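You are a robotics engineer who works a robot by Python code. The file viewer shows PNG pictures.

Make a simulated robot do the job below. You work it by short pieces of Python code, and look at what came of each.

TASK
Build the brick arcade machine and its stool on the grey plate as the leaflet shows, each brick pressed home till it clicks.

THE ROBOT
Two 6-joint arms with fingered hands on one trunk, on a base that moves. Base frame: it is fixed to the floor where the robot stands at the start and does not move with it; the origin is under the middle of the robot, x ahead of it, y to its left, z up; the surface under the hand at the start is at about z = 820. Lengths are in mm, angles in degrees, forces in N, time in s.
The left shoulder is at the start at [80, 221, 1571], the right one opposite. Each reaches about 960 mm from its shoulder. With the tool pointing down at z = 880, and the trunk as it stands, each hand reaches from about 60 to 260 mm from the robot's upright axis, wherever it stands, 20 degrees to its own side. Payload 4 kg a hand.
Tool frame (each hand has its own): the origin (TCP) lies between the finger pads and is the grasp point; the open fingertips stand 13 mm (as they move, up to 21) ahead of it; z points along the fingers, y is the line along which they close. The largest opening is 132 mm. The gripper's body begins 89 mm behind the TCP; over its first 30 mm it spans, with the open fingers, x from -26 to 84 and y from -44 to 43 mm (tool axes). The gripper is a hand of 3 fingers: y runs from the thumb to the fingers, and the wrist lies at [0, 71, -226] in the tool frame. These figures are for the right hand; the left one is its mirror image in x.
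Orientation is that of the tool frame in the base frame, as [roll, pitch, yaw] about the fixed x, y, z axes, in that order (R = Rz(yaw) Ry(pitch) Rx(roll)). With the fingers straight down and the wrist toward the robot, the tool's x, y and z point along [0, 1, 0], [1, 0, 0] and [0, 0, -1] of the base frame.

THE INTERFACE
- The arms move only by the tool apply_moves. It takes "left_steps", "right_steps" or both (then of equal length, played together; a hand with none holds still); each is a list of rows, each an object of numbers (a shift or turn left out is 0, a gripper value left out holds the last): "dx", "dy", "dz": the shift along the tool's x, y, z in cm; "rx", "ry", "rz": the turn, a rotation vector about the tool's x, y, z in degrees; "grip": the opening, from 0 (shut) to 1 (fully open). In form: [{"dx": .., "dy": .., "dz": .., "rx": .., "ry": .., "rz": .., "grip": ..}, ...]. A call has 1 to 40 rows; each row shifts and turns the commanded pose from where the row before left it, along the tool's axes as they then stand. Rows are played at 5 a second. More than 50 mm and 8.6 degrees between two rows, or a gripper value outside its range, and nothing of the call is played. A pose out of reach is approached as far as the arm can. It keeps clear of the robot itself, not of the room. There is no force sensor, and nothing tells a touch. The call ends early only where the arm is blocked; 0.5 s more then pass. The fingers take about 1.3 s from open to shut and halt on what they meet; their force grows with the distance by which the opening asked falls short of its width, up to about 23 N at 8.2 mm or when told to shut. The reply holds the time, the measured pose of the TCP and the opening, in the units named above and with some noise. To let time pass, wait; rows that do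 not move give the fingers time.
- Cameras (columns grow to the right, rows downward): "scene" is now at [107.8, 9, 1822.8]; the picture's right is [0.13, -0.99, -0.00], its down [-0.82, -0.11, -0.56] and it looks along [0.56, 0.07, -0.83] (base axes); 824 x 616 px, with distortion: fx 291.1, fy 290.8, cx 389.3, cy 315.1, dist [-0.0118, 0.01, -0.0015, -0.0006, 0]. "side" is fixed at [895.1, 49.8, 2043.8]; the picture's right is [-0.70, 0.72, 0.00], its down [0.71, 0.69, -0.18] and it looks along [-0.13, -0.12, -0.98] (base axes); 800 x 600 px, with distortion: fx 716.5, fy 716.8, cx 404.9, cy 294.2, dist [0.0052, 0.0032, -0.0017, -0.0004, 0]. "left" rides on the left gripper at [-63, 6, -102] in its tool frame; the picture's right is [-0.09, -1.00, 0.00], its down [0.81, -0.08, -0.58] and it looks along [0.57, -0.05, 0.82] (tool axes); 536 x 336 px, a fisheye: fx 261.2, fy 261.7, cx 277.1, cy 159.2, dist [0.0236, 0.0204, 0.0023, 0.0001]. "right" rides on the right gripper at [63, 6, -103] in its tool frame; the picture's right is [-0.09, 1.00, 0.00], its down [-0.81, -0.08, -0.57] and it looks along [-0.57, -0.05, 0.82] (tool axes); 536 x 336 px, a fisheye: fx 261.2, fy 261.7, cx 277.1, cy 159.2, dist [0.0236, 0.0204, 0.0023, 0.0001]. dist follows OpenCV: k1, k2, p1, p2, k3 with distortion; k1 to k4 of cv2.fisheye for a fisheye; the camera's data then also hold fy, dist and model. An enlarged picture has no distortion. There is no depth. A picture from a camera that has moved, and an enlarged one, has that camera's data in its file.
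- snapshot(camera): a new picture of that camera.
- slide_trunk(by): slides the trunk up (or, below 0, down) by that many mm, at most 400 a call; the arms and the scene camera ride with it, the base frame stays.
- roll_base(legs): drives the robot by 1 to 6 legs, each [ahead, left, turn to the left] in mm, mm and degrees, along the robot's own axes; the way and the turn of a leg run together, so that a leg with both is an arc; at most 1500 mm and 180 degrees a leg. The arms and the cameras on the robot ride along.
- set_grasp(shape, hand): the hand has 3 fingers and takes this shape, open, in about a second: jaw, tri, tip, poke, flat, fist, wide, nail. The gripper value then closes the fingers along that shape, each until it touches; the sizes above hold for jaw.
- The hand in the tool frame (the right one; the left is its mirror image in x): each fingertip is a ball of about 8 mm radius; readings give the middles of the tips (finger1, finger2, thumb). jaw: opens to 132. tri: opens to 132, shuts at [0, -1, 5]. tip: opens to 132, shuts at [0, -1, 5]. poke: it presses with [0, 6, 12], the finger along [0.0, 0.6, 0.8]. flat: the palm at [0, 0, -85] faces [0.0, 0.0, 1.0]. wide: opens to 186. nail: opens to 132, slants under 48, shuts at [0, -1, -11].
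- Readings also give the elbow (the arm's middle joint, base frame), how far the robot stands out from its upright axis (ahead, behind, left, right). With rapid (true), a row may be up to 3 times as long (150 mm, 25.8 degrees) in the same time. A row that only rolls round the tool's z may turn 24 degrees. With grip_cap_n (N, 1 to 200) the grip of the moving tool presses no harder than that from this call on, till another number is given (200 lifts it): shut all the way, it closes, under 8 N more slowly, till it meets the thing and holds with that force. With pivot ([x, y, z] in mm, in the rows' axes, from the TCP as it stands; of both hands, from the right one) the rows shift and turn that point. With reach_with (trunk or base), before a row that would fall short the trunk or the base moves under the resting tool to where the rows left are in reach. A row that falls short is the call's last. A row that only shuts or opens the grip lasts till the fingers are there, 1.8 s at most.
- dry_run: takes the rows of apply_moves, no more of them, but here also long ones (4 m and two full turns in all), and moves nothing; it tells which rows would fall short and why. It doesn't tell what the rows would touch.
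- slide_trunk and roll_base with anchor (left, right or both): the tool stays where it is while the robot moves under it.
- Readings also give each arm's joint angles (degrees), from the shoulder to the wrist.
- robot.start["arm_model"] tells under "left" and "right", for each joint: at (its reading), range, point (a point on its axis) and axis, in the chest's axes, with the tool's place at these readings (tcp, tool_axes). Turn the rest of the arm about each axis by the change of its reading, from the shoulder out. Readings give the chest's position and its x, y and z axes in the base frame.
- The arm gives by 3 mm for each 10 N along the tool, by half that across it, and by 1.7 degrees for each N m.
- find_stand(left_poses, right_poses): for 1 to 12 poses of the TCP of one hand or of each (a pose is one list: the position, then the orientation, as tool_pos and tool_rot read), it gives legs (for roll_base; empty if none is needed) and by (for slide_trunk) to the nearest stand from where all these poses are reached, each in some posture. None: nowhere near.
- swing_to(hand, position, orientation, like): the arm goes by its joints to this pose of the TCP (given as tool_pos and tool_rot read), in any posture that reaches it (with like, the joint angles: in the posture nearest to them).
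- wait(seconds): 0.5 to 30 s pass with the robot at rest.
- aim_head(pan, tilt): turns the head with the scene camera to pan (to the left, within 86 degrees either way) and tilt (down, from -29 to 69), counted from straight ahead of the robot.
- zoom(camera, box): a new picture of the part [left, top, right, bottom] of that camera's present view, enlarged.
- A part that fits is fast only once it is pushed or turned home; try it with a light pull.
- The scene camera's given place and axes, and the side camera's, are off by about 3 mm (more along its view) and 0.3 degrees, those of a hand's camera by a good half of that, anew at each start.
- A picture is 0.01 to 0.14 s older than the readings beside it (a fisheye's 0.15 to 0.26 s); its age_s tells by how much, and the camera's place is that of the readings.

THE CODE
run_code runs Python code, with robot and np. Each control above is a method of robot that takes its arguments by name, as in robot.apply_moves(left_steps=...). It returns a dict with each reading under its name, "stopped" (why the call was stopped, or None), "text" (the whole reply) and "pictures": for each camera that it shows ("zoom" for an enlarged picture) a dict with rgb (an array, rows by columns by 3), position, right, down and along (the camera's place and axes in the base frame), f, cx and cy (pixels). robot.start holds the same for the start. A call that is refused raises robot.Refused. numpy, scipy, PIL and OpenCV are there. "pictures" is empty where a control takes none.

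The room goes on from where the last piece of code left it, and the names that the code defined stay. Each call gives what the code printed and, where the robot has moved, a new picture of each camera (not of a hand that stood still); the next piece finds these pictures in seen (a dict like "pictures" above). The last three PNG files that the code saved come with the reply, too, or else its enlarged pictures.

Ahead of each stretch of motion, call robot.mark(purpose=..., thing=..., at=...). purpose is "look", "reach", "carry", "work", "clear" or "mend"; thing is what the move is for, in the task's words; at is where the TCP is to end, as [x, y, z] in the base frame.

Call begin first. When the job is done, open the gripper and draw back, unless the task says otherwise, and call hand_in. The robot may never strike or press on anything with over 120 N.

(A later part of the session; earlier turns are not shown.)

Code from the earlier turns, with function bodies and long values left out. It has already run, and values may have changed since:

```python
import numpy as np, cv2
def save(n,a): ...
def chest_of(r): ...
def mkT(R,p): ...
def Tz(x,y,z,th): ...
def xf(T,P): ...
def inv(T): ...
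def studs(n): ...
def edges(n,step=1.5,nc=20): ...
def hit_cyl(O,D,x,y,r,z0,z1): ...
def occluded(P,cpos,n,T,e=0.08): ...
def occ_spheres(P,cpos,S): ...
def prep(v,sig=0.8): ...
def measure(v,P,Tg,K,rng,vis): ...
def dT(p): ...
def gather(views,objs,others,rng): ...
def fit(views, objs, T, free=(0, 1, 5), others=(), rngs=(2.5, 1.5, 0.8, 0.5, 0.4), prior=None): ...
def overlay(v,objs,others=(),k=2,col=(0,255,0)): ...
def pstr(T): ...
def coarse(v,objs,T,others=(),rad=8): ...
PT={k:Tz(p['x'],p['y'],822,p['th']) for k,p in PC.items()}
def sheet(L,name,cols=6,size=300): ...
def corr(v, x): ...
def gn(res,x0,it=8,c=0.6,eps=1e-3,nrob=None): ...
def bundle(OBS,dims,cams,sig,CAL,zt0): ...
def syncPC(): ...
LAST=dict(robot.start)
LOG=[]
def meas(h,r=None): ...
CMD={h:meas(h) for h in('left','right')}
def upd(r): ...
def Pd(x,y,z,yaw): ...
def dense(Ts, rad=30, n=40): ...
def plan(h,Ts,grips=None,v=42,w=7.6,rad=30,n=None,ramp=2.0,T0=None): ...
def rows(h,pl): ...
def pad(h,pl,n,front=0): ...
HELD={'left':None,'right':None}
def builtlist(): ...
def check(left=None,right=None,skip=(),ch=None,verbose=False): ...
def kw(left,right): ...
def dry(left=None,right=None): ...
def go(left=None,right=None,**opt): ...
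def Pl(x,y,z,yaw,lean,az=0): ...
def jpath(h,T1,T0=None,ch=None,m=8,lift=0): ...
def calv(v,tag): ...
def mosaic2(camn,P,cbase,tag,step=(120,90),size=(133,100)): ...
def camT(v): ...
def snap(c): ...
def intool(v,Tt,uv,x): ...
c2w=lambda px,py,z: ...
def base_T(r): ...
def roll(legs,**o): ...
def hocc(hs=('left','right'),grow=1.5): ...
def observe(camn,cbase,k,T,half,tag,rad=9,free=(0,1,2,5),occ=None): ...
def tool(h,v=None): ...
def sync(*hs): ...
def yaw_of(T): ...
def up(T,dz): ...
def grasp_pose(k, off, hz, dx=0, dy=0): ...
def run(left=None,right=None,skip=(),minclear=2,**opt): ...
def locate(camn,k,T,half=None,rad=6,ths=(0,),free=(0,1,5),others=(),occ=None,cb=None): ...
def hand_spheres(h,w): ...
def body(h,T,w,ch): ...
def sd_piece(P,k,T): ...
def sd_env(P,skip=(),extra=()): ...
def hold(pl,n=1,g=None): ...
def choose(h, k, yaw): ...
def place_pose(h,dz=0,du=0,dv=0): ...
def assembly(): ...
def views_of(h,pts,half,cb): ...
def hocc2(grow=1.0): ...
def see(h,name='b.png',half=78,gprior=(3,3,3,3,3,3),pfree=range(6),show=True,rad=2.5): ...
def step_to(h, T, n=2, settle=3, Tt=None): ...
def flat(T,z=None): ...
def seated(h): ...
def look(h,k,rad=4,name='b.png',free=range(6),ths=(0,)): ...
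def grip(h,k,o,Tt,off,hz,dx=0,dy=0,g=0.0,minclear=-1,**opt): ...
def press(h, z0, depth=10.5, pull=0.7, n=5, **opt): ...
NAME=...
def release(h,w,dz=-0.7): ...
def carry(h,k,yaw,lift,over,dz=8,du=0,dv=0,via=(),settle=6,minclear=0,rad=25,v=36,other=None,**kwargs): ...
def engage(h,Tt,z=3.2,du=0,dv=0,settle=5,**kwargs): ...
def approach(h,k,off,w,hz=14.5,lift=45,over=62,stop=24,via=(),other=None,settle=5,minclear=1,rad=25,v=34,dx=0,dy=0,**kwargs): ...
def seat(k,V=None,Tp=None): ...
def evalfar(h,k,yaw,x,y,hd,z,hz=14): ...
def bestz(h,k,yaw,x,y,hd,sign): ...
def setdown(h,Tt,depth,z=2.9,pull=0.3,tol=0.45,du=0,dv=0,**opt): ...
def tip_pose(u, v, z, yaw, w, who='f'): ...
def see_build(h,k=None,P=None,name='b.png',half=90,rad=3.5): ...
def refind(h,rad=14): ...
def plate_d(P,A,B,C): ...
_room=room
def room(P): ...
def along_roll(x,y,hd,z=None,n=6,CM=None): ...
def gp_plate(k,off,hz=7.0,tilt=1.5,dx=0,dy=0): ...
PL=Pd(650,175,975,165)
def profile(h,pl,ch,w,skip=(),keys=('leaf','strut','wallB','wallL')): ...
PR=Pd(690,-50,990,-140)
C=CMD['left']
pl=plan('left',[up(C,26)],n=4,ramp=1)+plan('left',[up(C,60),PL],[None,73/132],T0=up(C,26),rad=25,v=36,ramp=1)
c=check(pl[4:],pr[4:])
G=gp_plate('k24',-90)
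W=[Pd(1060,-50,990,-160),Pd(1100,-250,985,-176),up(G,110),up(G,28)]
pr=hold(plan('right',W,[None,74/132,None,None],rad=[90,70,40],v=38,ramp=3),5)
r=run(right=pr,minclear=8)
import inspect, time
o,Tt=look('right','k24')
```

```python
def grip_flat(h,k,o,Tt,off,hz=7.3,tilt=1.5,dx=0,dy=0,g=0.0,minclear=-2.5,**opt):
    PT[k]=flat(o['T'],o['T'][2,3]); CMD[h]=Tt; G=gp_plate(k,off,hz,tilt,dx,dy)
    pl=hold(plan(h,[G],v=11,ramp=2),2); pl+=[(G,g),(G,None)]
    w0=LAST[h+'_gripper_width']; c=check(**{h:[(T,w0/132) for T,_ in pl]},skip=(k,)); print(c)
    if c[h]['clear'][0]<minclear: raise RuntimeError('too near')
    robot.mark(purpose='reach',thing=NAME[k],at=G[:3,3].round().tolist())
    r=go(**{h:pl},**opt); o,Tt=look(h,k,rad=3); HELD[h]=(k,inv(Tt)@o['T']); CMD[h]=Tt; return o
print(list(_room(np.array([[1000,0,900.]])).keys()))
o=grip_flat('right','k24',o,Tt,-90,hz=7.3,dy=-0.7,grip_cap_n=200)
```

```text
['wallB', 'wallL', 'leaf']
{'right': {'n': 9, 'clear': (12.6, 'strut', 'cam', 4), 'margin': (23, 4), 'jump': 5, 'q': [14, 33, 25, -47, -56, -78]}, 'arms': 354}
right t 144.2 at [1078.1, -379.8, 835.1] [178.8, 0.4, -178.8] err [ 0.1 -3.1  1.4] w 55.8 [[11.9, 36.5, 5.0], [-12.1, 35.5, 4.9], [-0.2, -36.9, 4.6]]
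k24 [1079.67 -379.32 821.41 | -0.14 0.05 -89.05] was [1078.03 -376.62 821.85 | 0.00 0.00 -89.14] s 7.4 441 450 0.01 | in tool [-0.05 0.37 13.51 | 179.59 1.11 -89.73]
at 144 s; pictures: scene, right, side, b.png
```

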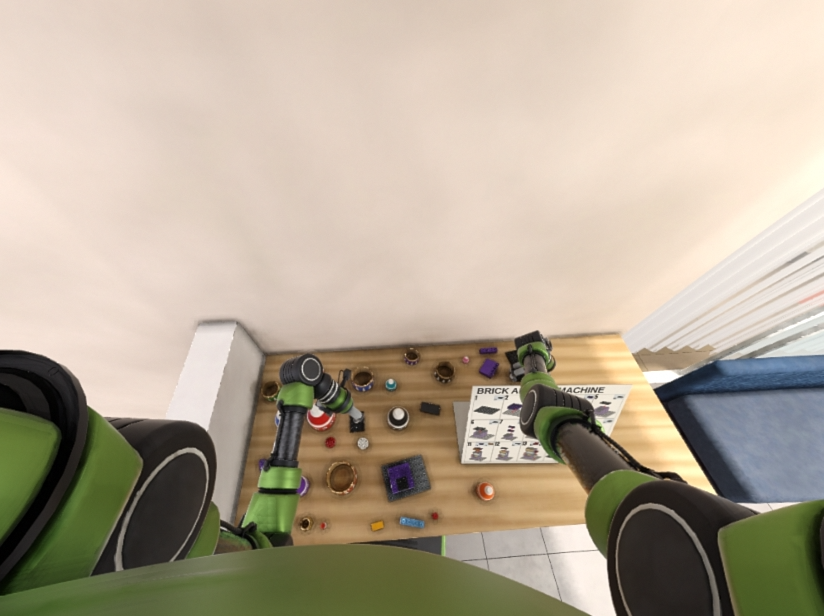

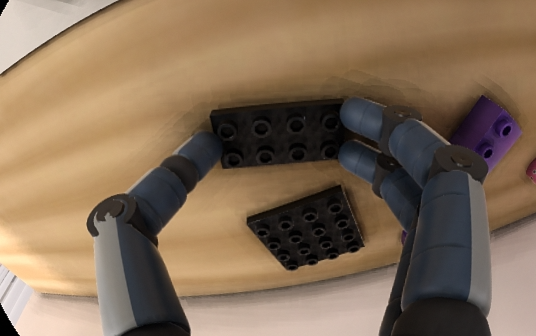

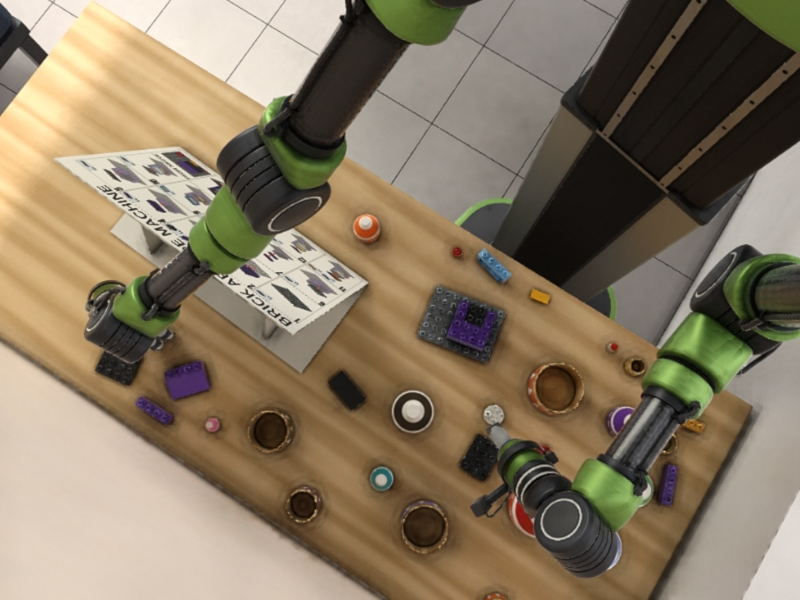

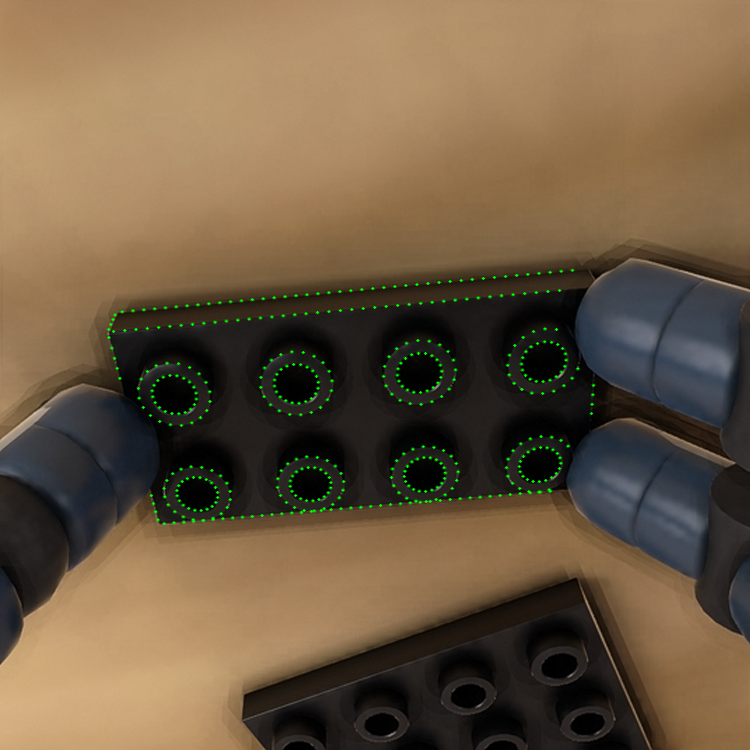

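```python
robot.mark(purpose='carry',thing=NAME['k24'],at=[875,-18,990])
pl=hold(plan('right',[up(CMD['right'],18)],n=4,ramp=2),3)
r=go(right=pl)
def inhand(h,name='b.png',rad=3):
    k,G=HELD[h]; cb=snap(h); Tt=tool(h,cb); o=locate(h,k,Tt@G,rad=rad,free=range(6),occ=hocc2(),cb=cb)
    print('in hand',pstr(inv(Tt)@o['T']),'was',pstr(G),'world',pstr(o['T']),round(o['s'],1),o['inf']['n'],o['inf']['nvis'],o['inf']['med'])
    save(name,overlay(o['v'],[(k,o['T'])],k=1.4)); return inv(Tt)@o['T']
G=inhand('right')
```

```text
right t 146.2 at [1077.6, -380.0, 853.4] [178.8, 0.4, -178.8] err [-2.  -0.   0.5] w 14.4 [[11.2, 14.7, 5.3], [-12.3, 15.9, 5.2], [0.5, -16.3, 4.2]]
in hand [-0.38 2.49 16.38 | -177.75 1.61 -88.98] was [-0.05 0.37 13.51 | 179.59 1.11 -89.73] world [1078.69 -377.13 836.30 | 2.52 -0.35 -89.88] 3.1 130 207 0.04
at 146 s; pictures: scene, right, side, b.png
```

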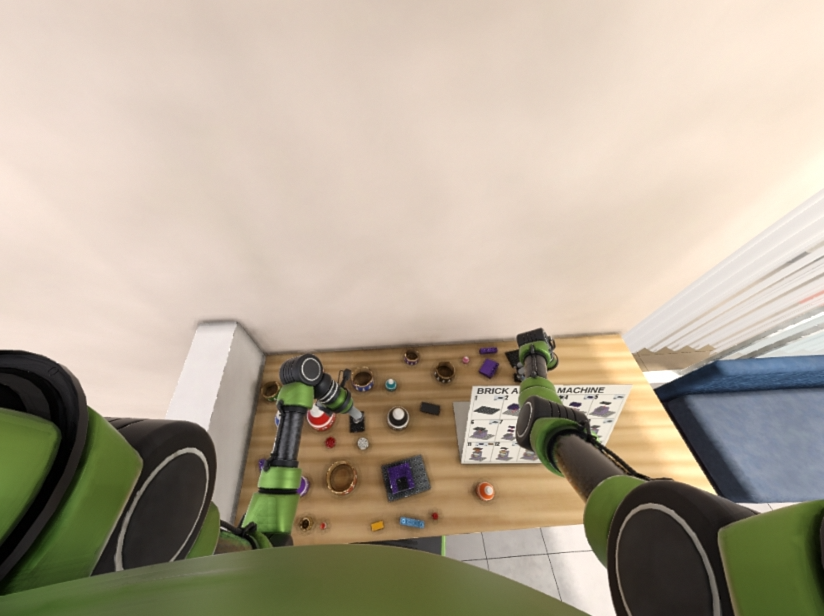

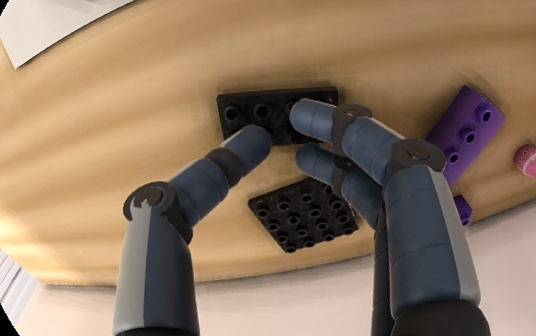

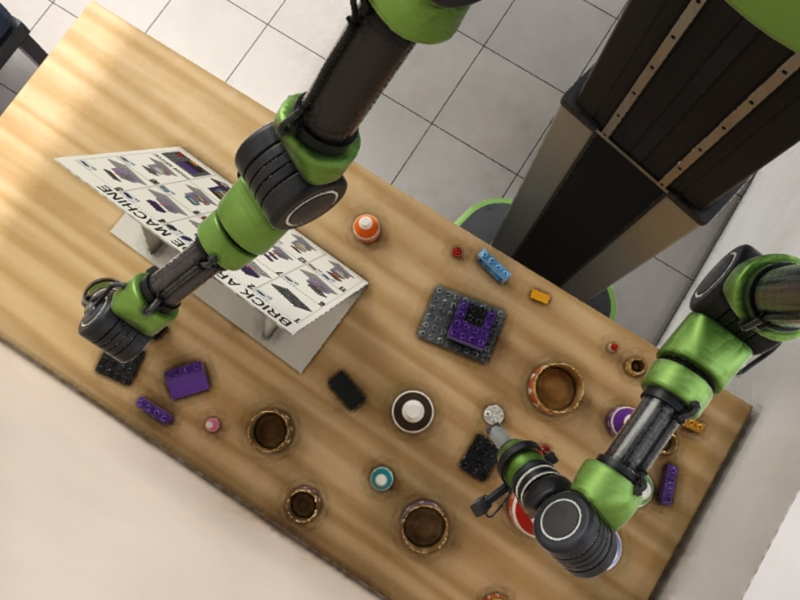

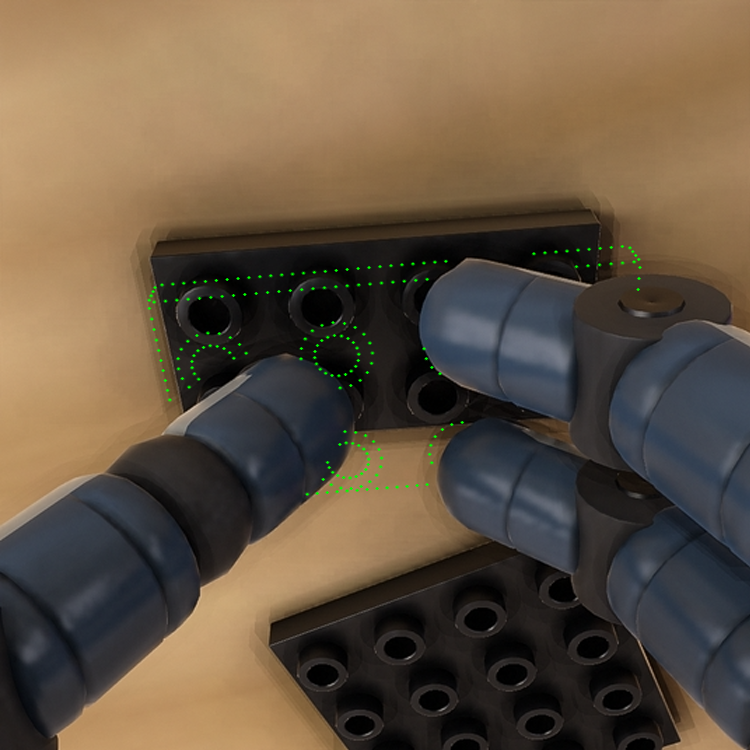

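```python
HELD['right']=None
o,Tt=look('right','k24',rad=5)
print(type(LOG),len(LOG))
for r in LOG:
    try:
        print(r['time_s'],'L',r['left_gripper_width'],r['left_fingertips'] if r['left_gripper_width']<66 else '', 'R',r['right_gripper_width'],r['right_fingertips'] if r['right_gripper_width']<66 else '')
    except Exception as e: print(type(r), e); break
z=robot.zoom(camera='left',box=[60,40,476,300]); save('c.png',z['pictures']['zoom']['rgb'])
```

```text
k24 [1077.94 -379.28 821.76 | 0.07 0.62 -90.09] was [1078.03 -376.62 821.85 | 0.00 0.00 -89.14] s 6.3 267 282 0.0 | in tool [0.50 0.04 30.87 | 179.79 0.64 -88.76]
<class 'list'> 59
7.0 L 76.1  R 78.1 
9.6 L 76.1  R 78.1 
10.1 L 76.1  R 78.1 
11.7 L 76.1  R 78.1 
13.4 L 76.1  R 72.2 
14.8 L 76.1  R 72.2 
16.2 L 76.1  R 57.9 [[12.1, 37.4, 5.3], [-11.6, 37.8, 5.6], [0.2, -36.9, 3.3]]
19.1 L 76.1  R 57.5 [[12.1, 37.4, 5.3], [-11.6, 37.8, 5.6], [0.2, -36.9, 3.3]]
20.2 L 76.1  R 57.5 [[12.1, 37.4, 5.3], [-12.2, 36.8, 4.9], [0.2, -36.9, 3.3]]
20.7 L 76.1  R 57.5 [[12.1, 37.4, 5.3], [-12.2, 36.8, 4.9], [0.2, -36.9, 3.3]]
21.2 L 76.1  R 57.5 [[12.1, 37.4, 5.3], [-12.2, 36.8, 4.9], [0.2, -36.9, 3.3]]
22.9 L 76.1  R 57.5 [[12.1, 37.4, 5.3], [-12.2, 36.8, 4.9], [0.2, -36.9, 3.3]]
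24.4 L 76.1  R 57.6 [[12.1, 37.4, 5.3], [-12.2, 36.8, 4.9], [0.2, -36.9, 3.3]]
25.7 L 76.1  R 57.6 [[12.1, 37.4, 5.3], [-12.2, 36.8, 4.9], [0.2, -36.9, 3.3]]
27.2 L 76.1  R 57.6 [[12.1, 37.4, 5.3], [-12.2, 37.5, 4.3], [0.2, -36.9, 3.3]]
28.9 L 76.1  R 76.6 
32.2 L 72.2  R 44.1 [[11.6, 30.4, 5.2], [-12.0, 30.1, 5.1], [0.5, -31.2, 3.8]]
34.9 L 57.7 [[-11.1, 37.9, 4.2], [11.6, 38.0, 5.1], [-0.3, -37.7, 2.5]] R 44.1 [[11.6, 30.4, 5.2], [-12.0, 30.1, 5.1], [0.5, -31.2, 3.8]]
39.4 L 57.6 [[-11.9, 37.6, 4.6], [11.9, 37.2, 4.6], [-0.3, -37.7, 2.5]] R 44.1 [[11.6, 30.4, 5.2], [-12.0, 30.1, 5.1], [0.5, -31.2, 3.8]]
41.1 L 58.9 [[-11.9, 37.6, 4.6], [11.9, 37.2, 4.6], [1.1, -38.3, 4.4]] R 44.1 [[11.6, 30.4, 5.2], [-12.0, 30.1, 5.1], [0.5, -31.2, 3.8]]
42.8 L 58.9 [[-11.9, 37.6, 4.6], [11.9, 37.2, 4.6], [1.1, -38.3, 4.4]] R 44.1 [[11.6, 30.4, 5.2], [-12.0, 30.1, 5.1], [0.5, -31.2, 3.8]]
45.9 L 58.2 [[-12.4, 38.8, 4.1], [12.5, 37.7, 4.0], [-0.1, -37.4, 2.8]] R 44.1 [[11.6, 30.4, 5.2], [-12.0, 30.1, 5.1], [0.5, -31.2, 3.8]]
47.3 L 71.9  R 44.1 [[11.6, 30.4, 5.2], [-12.0, 30.1, 5.1], [0.5, -31.2, 3.8]]
51.4 L 26.2 [[-11.5, 21.3, 4.6], [12.0, 21.3, 5.4], [0.4, -21.8, 3.9]] R 25.4 [[11.9, 20.9, 5.0], [-11.6, 22.0, 4.7], [-0.7, -22.2, 3.4]]
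54.1 L 14.0 [[-11.9, 13.7, 4.6], [12.2, 13.1, 5.8], [0.5, -14.4, 2.6]] R 25.4 [[11.9, 20.9, 5.0], [-11.6, 22.0, 4.7], [-0.7, -22.2, 3.4]]
58.6 L 14.0 [[-11.9, 13.7, 4.6], [12.2, 13.1, 5.8], [0.5, -14.4, 2.6]] R 25.4 [[11.9, 20.9, 5.0], [-11.6, 22.0, 4.7], [-0.7, -22.2, 3.4]]
60.5 L 14.0 [[-11.9, 13.7, 4.6], [12.2, 13.1, 5.8], [0.5, -14.4, 2.6]] R 25.4 [[11.9, 20.9, 5.0], [-11.6, 22.0, 4.7], [-0.7, -22.2, 3.4]]
63.4 L 14.4 [[-12.2, 13.5, 3.2], [11.9, 13.2, 3.5], [0.5, -14.4, 2.6]] R 25.4 [[11.9, 20.9, 5.0], [-11.6, 22.0, 4.7], [-0.7, -22.2, 3.4]]
64.7 L 28.0 [[-11.9, 21.1, 4.7], [11.5, 21.7, 4.9], [-0.3, -22.0, 3.8]] R 25.4 [[11.9, 20.9, 5.0], [-11.6, 22.0, 4.7], [-0.7, -22.2, 3.4]]
67.5 L 71.5  R 24.6 [[11.9, 20.9, 5.0], [-11.6, 22.0, 4.7], [0.7, -21.6, 3.8]]
70.2 L 71.5  R 11.9 [[11.7, 14.0, 4.9], [-12.2, 13.7, 5.5], [-0.2, -12.8, 3.2]]
74.5 L 71.5  R 11.9 [[11.7, 14.0, 4.9], [-11.6, 12.5, 5.1], [-0.3, -14.1, 4.4]]
76.4 L 71.5  R 11.8 [[11.7, 14.0, 4.9], [-11.6, 12.5, 5.1], [-0.3, -14.1, 4.4]]
79.3 L 71.5  R 11.2 [[11.7, 14.0, 4.9], [-11.6, 12.5, 5.1], [-0.3, -14.1, 4.4]]
80.6 L 71.5  R 23.9 [[11.4, 20.2, 4.7], [-12.2, 20.0, 5.3], [0.3, -21.7, 4.2]]
84.5 L 71.5  R 40.5 [[12.3, 29.8, 6.1], [-12.7, 29.5, 6.5], [0.3, -30.0, 4.3]]
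87.2 L 71.5  R 27.5 [[11.6, 21.9, 4.4], [-11.4, 20.9, 4.9], [0.1, -20.8, 3.8]]
90.5 L 71.5  R 27.5 [[11.6, 21.9, 4.4], [-11.4, 20.9, 4.9], [0.1, -20.8, 3.8]]
92.6 L 71.5  R 27.4 [[11.6, 21.9, 4.4], [-11.9, 19.6, 4.9], [0.1, -20.8, 3.8]]
94.5 L 71.5  R 27.4 [[11.6, 21.9, 4.4], [-11.9, 19.6, 4.9], [0.1, -20.8, 3.8]]
97.6 L 71.5  R 27.7 [[11.6, 21.9, 4.4], [-11.5, 21.3, 4.6], [0.1, -20.8, 3.8]]
98.9 L 71.5  R 42.2 [[12.0, 29.2, 4.7], [-12.2, 29.8, 4.5], [0.2, -29.5, 3.6]]
102.4 L 71.5  R 73.0 
105.1 L 57.7 [[-11.3, 38.3, 5.1], [12.6, 38.4, 5.0], [-0.4, -37.0, 4.0]] R 73.0 
108.8 L 57.7 [[-11.3, 38.3, 5.1], [12.6, 38.4, 5.0], [-0.4, -37.0, 4.0]] R 73.0 
110.7 L 57.7 [[-11.3, 38.3, 5.1], [12.6, 38.4, 5.0], [-0.4, -37.0, 4.0]] R 73.0 
113.8 L 58.6 [[-12.1, 39.0, 5.0], [12.2, 39.5, 5.6], [0.1, -34.2, 3.9]] R 73.0 
115.9 L 58.6 [[-12.1, 39.0, 5.0], [12.2, 39.5, 5.6], [0.1, -34.2, 3.9]] R 73.0 
117.6 L 73.7  R 73.0 
121.9 L 35.9 [[-12.7, 26.2, 5.0], [12.0, 26.7, 4.4], [0.0, -27.4, 4.0]] R 73.0 
124.3 L 35.8 [[-12.3, 23.7, 4.4], [12.1, 24.5, 4.4], [0.0, -27.4, 4.0]] R 73.0 
126.7 L 37.5 [[-11.6, 26.1, 5.2], [11.8, 25.9, 5.8], [0.0, -27.4, 4.0]] R 73.0 
128.3 L 35.6 [[-12.2, 25.9, 6.2], [11.8, 25.9, 5.8], [0.0, -27.4, 4.0]] R 73.0 
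130.7 L 35.2 [[-11.6, 23.6, 5.5], [12.3, 23.6, 5.2], [0.0, -27.4, 4.0]] R 73.0 
133.8 L 72.2  R 73.0 
136.0 L 72.3  R 73.1 
141.2 L 72.3  R 73.1 
144.2 L 72.3  R 55.8 [[11.9, 36.5, 5.0], [-12.1, 35.5, 4.9], [-0.2, -36.9, 4.6]]
146.2 L 72.3  R 14.4 [[11.2, 14.7, 5.3], [-12.3, 15.9, 5.2], [0.5, -16.3, 4.2]]
at 146 s; pictures: b.png, c.png
```

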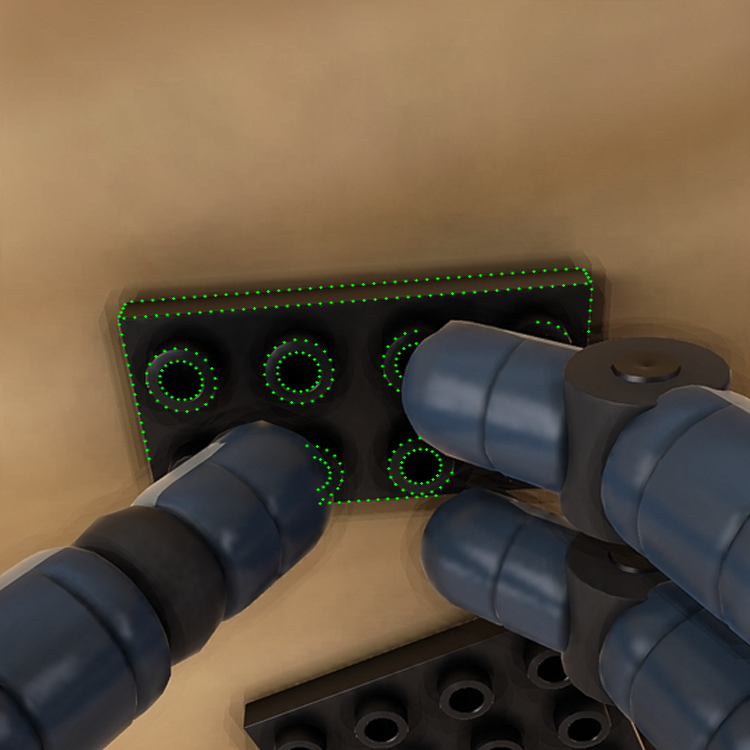

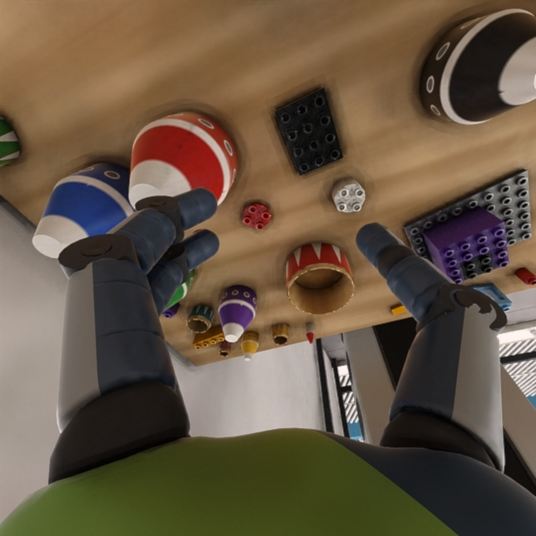

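```python
PT['k24']=flat(o['T'],o['T'][2,3]); CMD['right']=Tt
G=gp_plate('k24',-90,hz=4.0,tilt=1.2,dy=-0.5); print(pstr(G),pstr(Tt))
T1=G.copy(); T1[2,3]=Tt[2,3]
robot.mark(purpose='mend',thing=NAME['k24'],at=G[:3,3].round().tolist())
pl=[(Tt,69/132)]+hold(plan('right',[T1,G],v=8,ramp=2,rad=3),2)+[(G,0.0),(G,None)]
print(check(right=[(T,69/132) for T,_ in pl],skip=('k24',)))
r=go(right=pl,grip_cap_n=10)
o,Tt=look('right','k24',rad=3); HELD['right']=('k24',inv(Tt)@o['T'])
```

```text
[1077.94 -379.18 830.36 | 178.80 0.00 179.91] [1078.30 -379.99 852.62 | 178.75 0.30 -178.85]
{'right': {'n': 10, 'clear': (12.0, 'strut', 'cam', 5), 'margin': (16, 5), 'jump': 6, 'q': [15, 36, 18, -49, -54, -74]}, 'arms': 358}
right t 149.7 at [1079.2, -379.7, 833.3] [179.2, -0.3, 179.9] err [ 1.3 -0.5  2.9] w 60.3 [[12.3, 35.4, 4.9], [-11.6, 36.7, 5.0], [-0.1, -42.3, 4.4]]
k24 [1077.93 -380.63 820.54 | -0.23 0.33 -91.13] was [1077.94 -379.28 821.76 | 0.00 0.00 -90.09] s 6.8 470 474 0.02 | in tool [1.44 -0.99 12.05 | 179.99 0.49 -88.95]
at 150 s; pictures: scene, right, side, b.png
```

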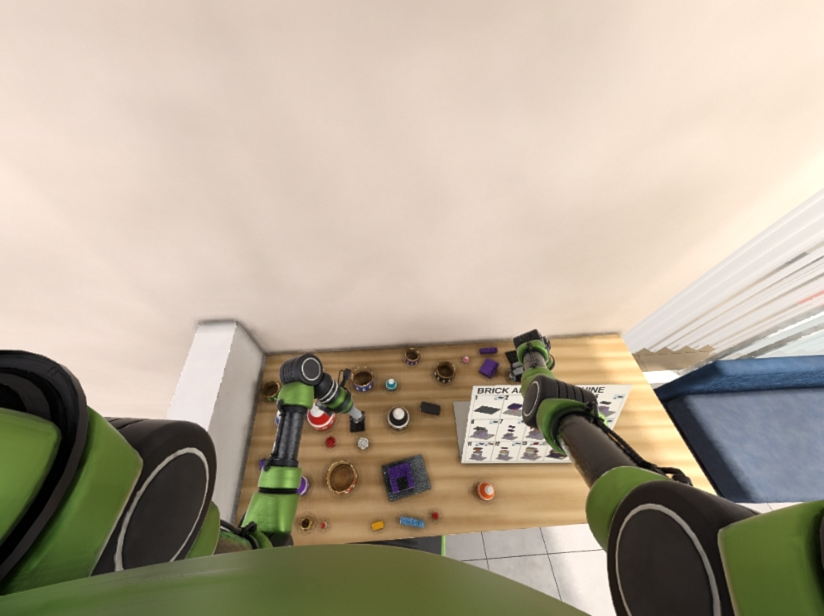

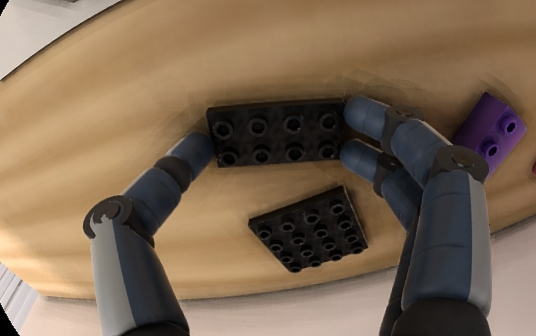

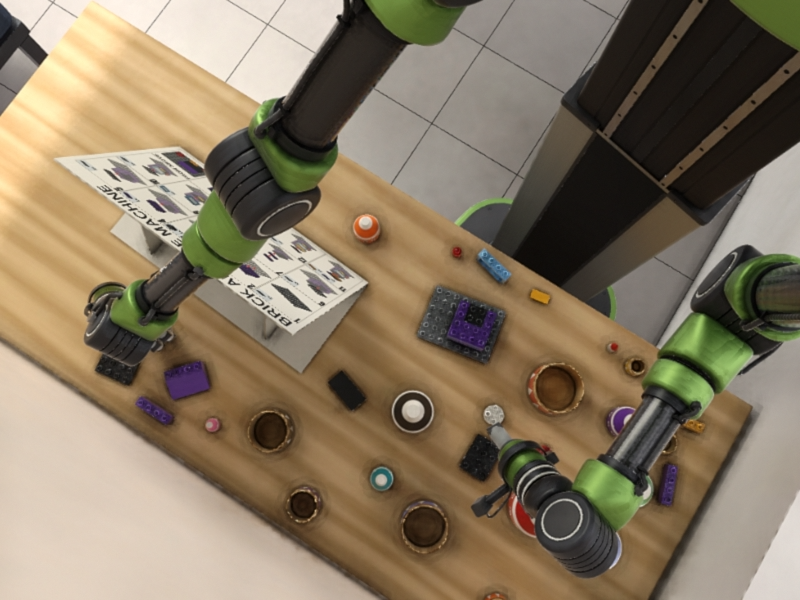

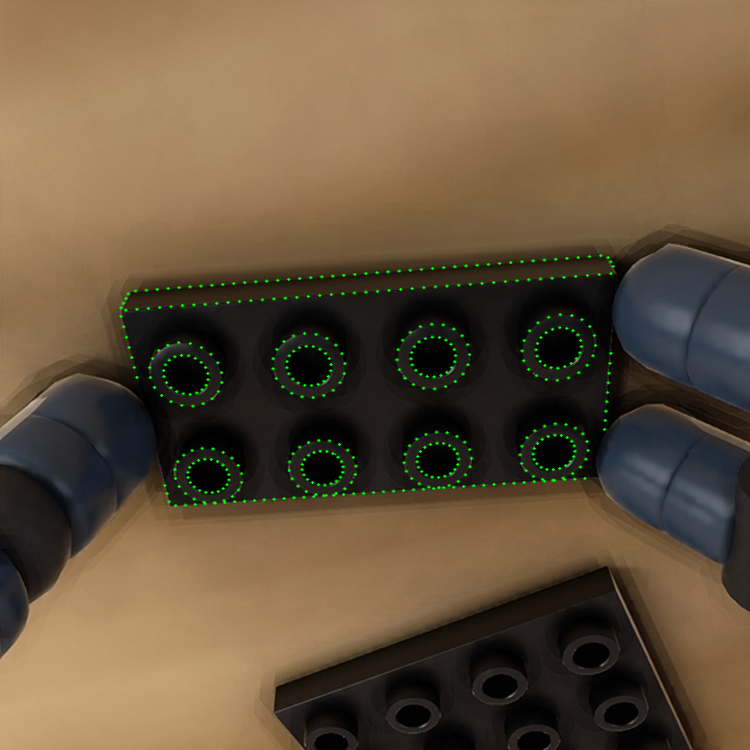

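```python
robot.mark(purpose='carry',thing=NAME['k24'],at=[875,-18,990])
C=CMD['right']
pl=[(up(C,d),None) for d in (0.8,1.6,2.3,3.0,4.0,6,9,12,14,14,14)]
r=go(right=pl)
G1=inhand('right')
time.sleep(2.5)
G2=inhand('right')
```

```text
right t 152.5 at [1077.0, -378.3, 845.7] [178.8, -0.3, 180.0] err [-0.9  0.9  1.3] w 37.1 [[12.3, 24.9, 5.0], [-12.3, 25.3, 4.8], [0.0, -29.8, 4.2]]
in hand [3.74 -3.37 14.11 | -177.98 1.11 -87.24] was [1.44 -0.99 12.05 | 179.99 0.49 -88.95] world [1075.51 -382.18 829.74 | 1.69 0.07 -92.71] 5.1 229 350 0.04
in hand [2.71 -3.28 15.13 | -177.83 1.41 -89.20] was [1.44 -0.99 12.05 | 179.99 0.49 -88.95] world [1076.54 -382.07 828.72 | 1.88 -0.22 -90.75] 5.1 239 343 0.05
at 152 s; pictures: scene, right, side, b.png
```

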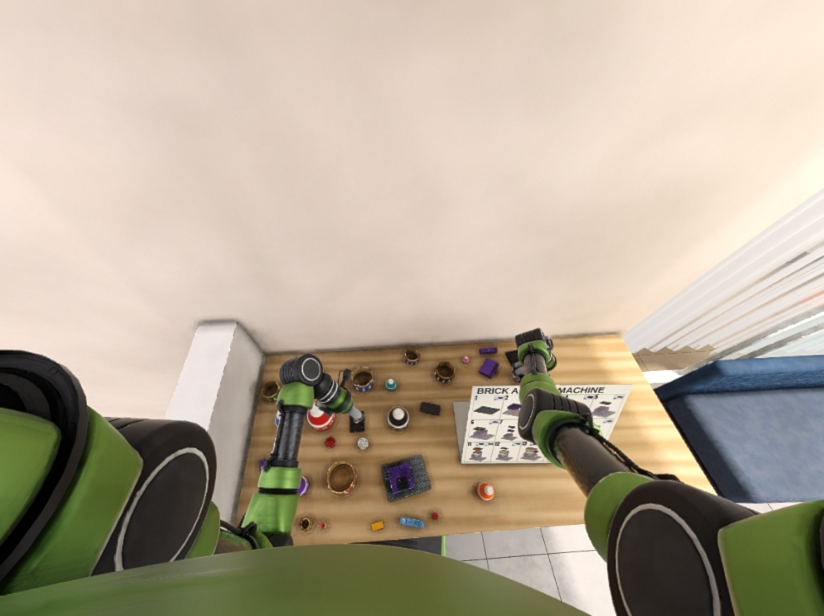

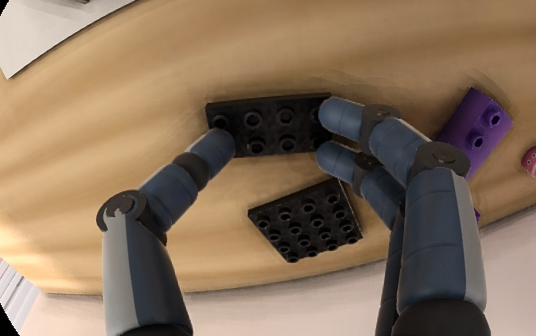

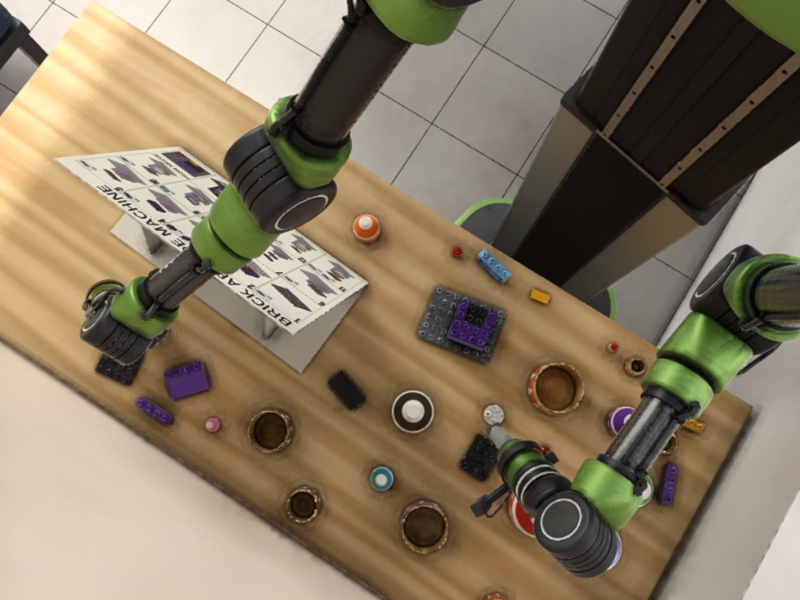

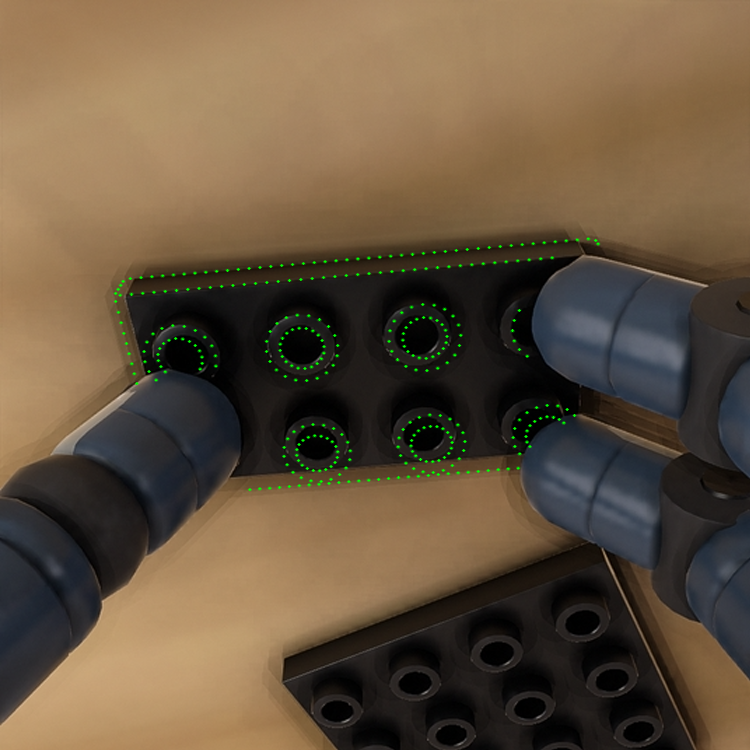

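```python
HELD['right']=None
o,Tt=look('right','k24',rad=5)
PT['k24']=flat(o['T'],821.8); CMD['right']=Tt
G0=gp_plate('k24',-90,hz=8.3,tilt=0.5,dy=-0.3); print(pstr(G0),pstr(Tt))
robot.mark(purpose='mend',thing=NAME['k24'],at=G0[:3,3].round().tolist())
T1=G0.copy(); T1[2,3]=Tt[2,3]
pl=[(Tt,68/132)]+hold(plan('right',[T1,G0],v=6,ramp=1.5,rad=3),2)+[(G0,0.0)]
print(check(right=[(T,69/132) for T,_ in pl],skip=('k24',)))
r=go(right=pl,grip_cap_n=5)
o,Tt=look('right','k24',rad=3)
```

```text
k24 [1079.08 -382.90 821.48 | -0.06 0.25 -90.58] was [1077.94 -379.28 821.76 | 0.00 0.00 -90.09] s 7.6 356 358 0.01 | in tool [0.14 -4.26 22.34 | -179.78 0.94 -89.37]
[1079.08 -382.60 834.70 | 179.50 0.00 179.42] [1079.32 -379.11 843.90 | 178.81 -0.27 -179.95]
{'right': {'n': 8, 'clear': (13.6, 'strut', 'cam', 4), 'margin': (19, 4), 'jump': 4, 'q': [15, 35, 21, -48, -56, -75]}, 'arms': 364}
right t 157.6 at [1077.4, -381.7, 838.9] [178.7, 0.2, 179.4] err [-1.7  0.9  4.2] w 32.8 [[12.2, 41.1, 4.1], [-11.9, 40.8, 4.2], [0.0, -5.2, 2.8]]
k24 [1079.50 -386.25 821.27 | -0.24 0.08 -88.40] was [1079.08 -382.90 821.80 | 0.00 0.00 -90.58] s 3.2 167 308 0.01 | in tool [-0.54 -4.76 17.01 | 179.54 1.15 -92.19]
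at 158 s; pictures: scene, right, side, b.png
```

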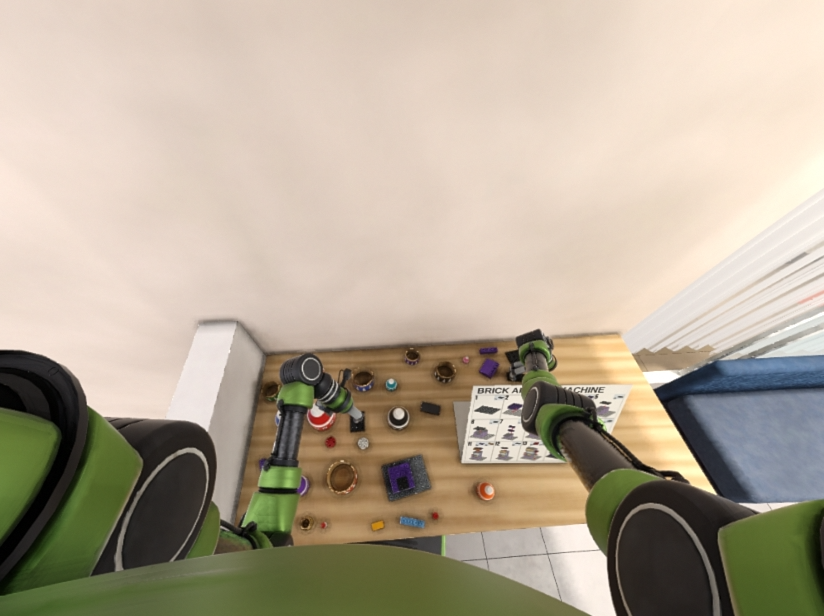

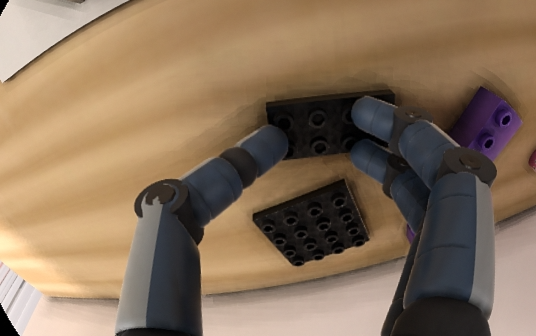

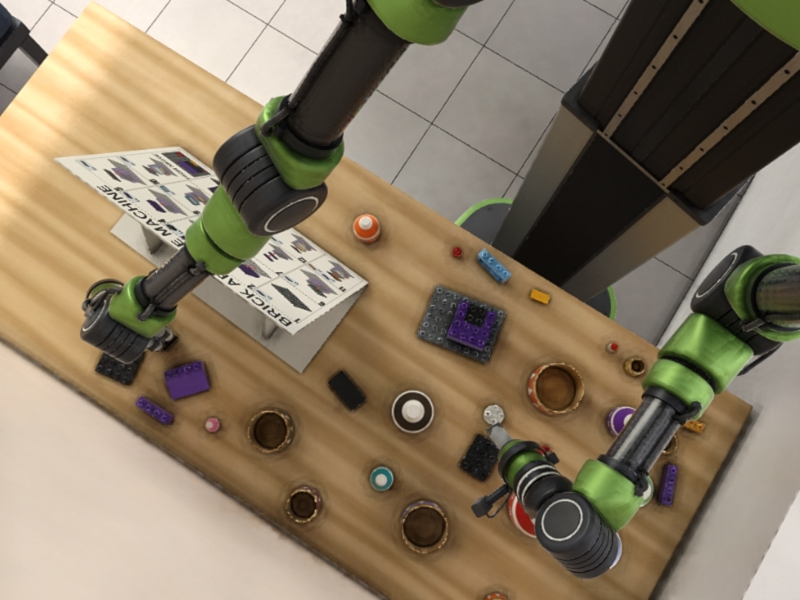

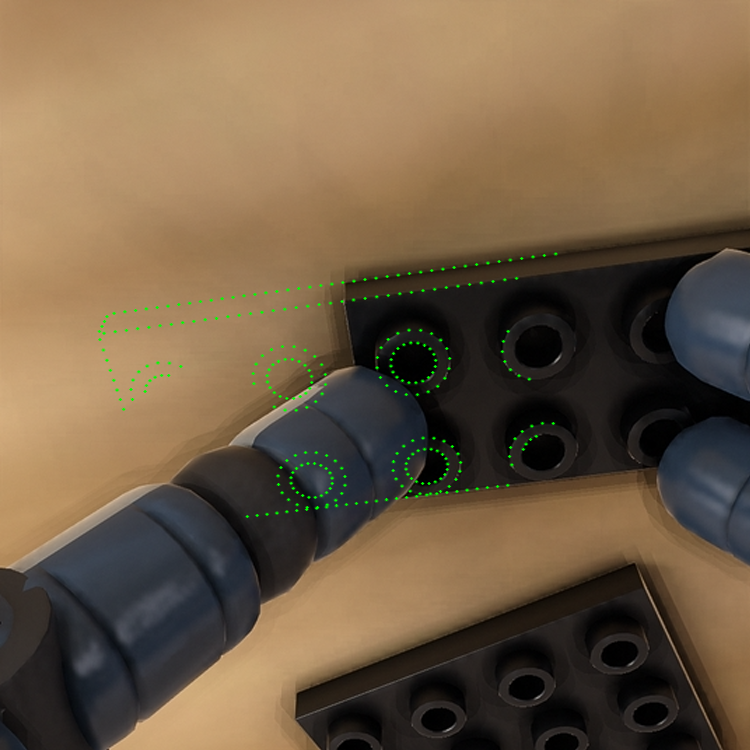

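```python
PT['k24']=Tz(1079,-352,821.6,-89)
o,Tt=look('right','k24',rad=7,ths=(-6,-3,0,3,6))
print(LAST['right_fingertips'],LAST['text'][:600])
```

```text
k24 [1078.82 -354.32 820.88 | -0.15 -0.60 -88.70] was [1079.00 -352.00 821.60 | 0.00 0.00 -89.00] s 5.6 200 247 0.01 | in tool [0.47 27.14 18.09 | 179.64 1.83 -91.90]
[[12.2, 41.1, 4.1], [-11.9, 40.8, 4.2], [0.0, -5.2, 2.8]] time_s: 157.6
left_tool_pos: [830.5, 210.4, 975.1]
left_tool_rot: [180.0, -0.2, 164.7]
left_gripper_width: 72.3
left_shape: jaw
left_fingertips: [[-11.8, 44.0, 4.6], [11.5, 45.0, 5.5], [-0.3, -44.6, 4.2]]
left_joint angles: [4.9, -18.4, 0.0, 114.3, 39.1, -107.8, 77.9]
left_elbow: [505.0, 242.6, 1203.8]
right_tool_pos: [1077.4, -381.7, 838.9]
right_tool_rot: [178.7, 0.2, 179.4]
right_gripper_width: 32.8
right_shape: jaw
right_fingertips: [[12.2, 41.1, 4.1], [-11.9, 40.8, 4.2], [0.0, -5.2, 2.8]]
right_joint angles: [15.1, 30.4, 0.0, 30.3, -45.0, -58.9, -80.5]
right_elbow: [808.1, -247.2, 1267.7]
at 158 s; pictures: b.png
```

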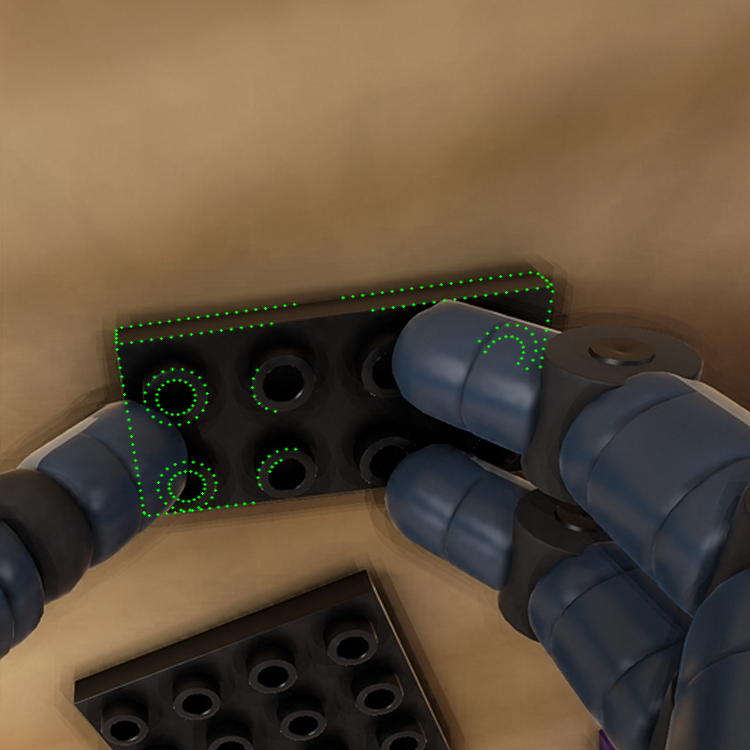

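```python
PT['k24']=flat(o['T'],821.7)
C=CMD['right']; H=gp_plate('k24',-90,hz=23.5,tilt=0.5,dy=-0.3); print(pstr(C),pstr(H))
robot.mark(purpose='mend',thing=NAME['k24'],at=gp_plate('k24',-90)[:3,3].round().tolist())
pl=[(up(C,3),68/132),(up(C,9),None),(up(C,15),None),(up(C,16),None)]+hold(plan('right',[H],v=10,ramp=1.5,T0=up(C,16)),5)
print(check(right=[(T,68/132) for T,_ in pl]+[(gp_plate('k24',-90,hz=6),68/132)],skip=('k24',)))
print(profile('right',[(gp_plate('k24',-90,hz=6),None)],chest_of(LAST),68,skip=('k24',)))
r=go(right=pl,grip_cap_n=200)
o,Tt=look('right','k24',rad=5)
```

```text
[1079.08 -382.60 834.70 | 179.50 0.00 179.42] [1078.82 -354.02 849.80 | 179.50 0.00 -178.70]
{'right': {'n': 15, 'clear': (14.0, 'slope', 'fing', 14), 'margin': (19, 0), 'jump': 12, 'q': [12, 32, 25, -46, -57, -77]}, 'arms': 346}
{('leaf', 'fore'): (36, 0), ('strut', 'cam'): (16, 0), ('strut', 'fore'): (37, 0), ('k44', 'fing'): (35, 0), ('slope', 'fing'): (14, 0)}
right t 160.5 at [1075.8, -353.4, 850.0] [179.3, 0.0, -179.1] err [-3.   0.6  0.2] w 67.4 [[11.8, 41.9, 5.8], [-11.6, 41.6, 5.6], [0.1, -43.3, 4.3]]
k24 [1078.51 -355.54 821.94 | -0.17 0.31 -88.71] was [1078.82 -354.32 821.70 | 0.00 0.00 -88.70] s 7.6 498 499 0.02 | in tool [-2.25 -2.20 28.05 | 179.84 0.44 -90.36]
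at 161 s; pictures: scene, right, side, b.png
```

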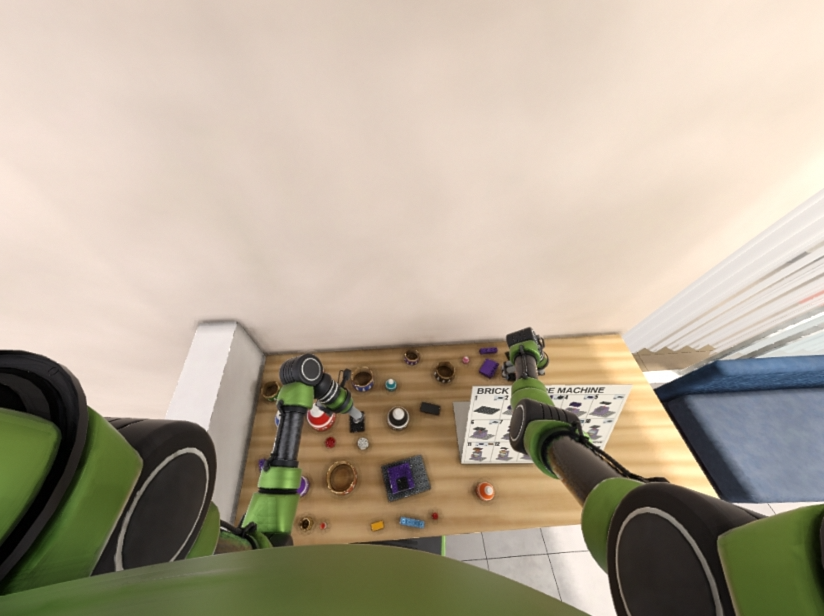

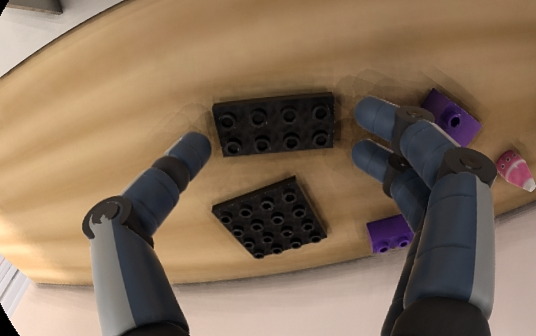

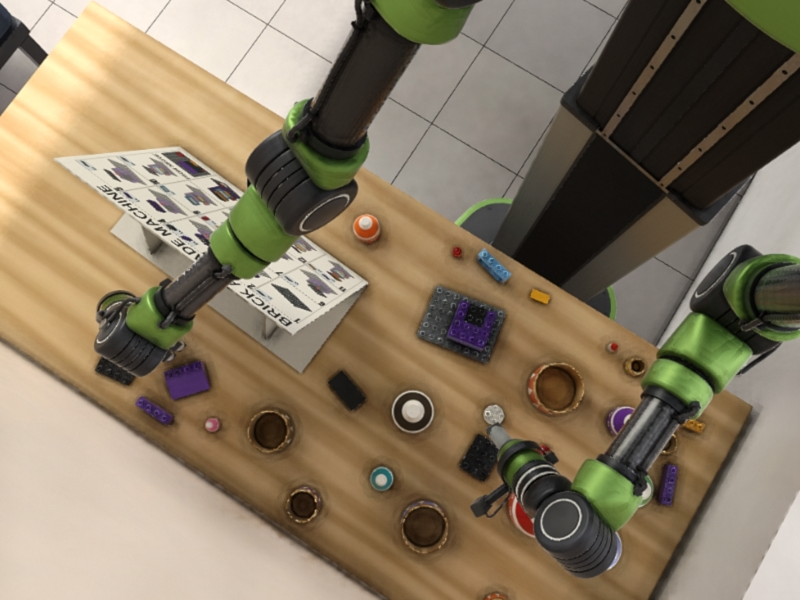

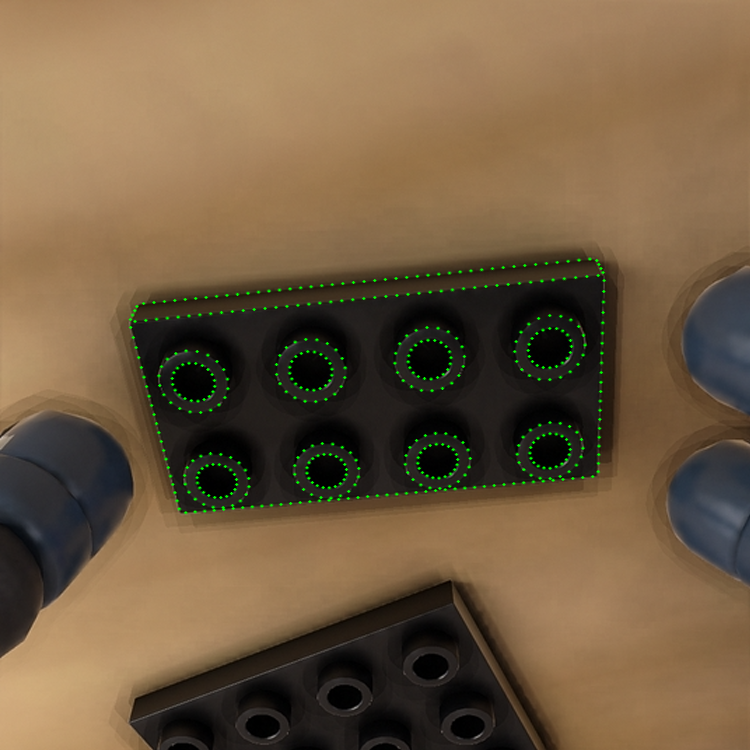

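```python
PT['k24']=flat(o['T'],821.9); CMD['right']=Tt
G0=gp_plate('k24',-90,hz=8.3,tilt=0.5,dy=-0.3); G1=gp_plate('k24',-90,hz=-3,tilt=0.3,dy=-0.3)
robot.mark(purpose='reach',thing=NAME['k24'],at=G0[:3,3].round().tolist())
T1=G0.copy(); T1[2,3]=Tt[2,3]-5
pl=hold(plan('right',[T1,G0],v=7,ramp=1.5,rad=3),1)+[(G0,59.5/132)]+hold(plan('right',[G1],n=4,ramp=1.5,T0=G0),3)
r=go(right=pl)
o,Tt=look('right','k24',rad=3)
```

```text
right t 163.6 at [1079.9, -354.2, 832.0] [179.9, 0.3, -178.6] err [1.4 1.  8.5] w 60.2 [[11.6, 37.6, 5.3], [-12.7, 38.0, 5.0], [-0.2, -39.2, 4.0]]
k24 [1078.50 -354.36 820.74 | -0.26 0.17 -88.64] was [1078.51 -355.54 821.90 | 0.00 0.00 -88.71] s 7.6 462 470 0.02 | in tool [1.17 0.67 11.97 | 179.45 -0.10 -90.05]
at 164 s; pictures: scene, right, side, b.png
```

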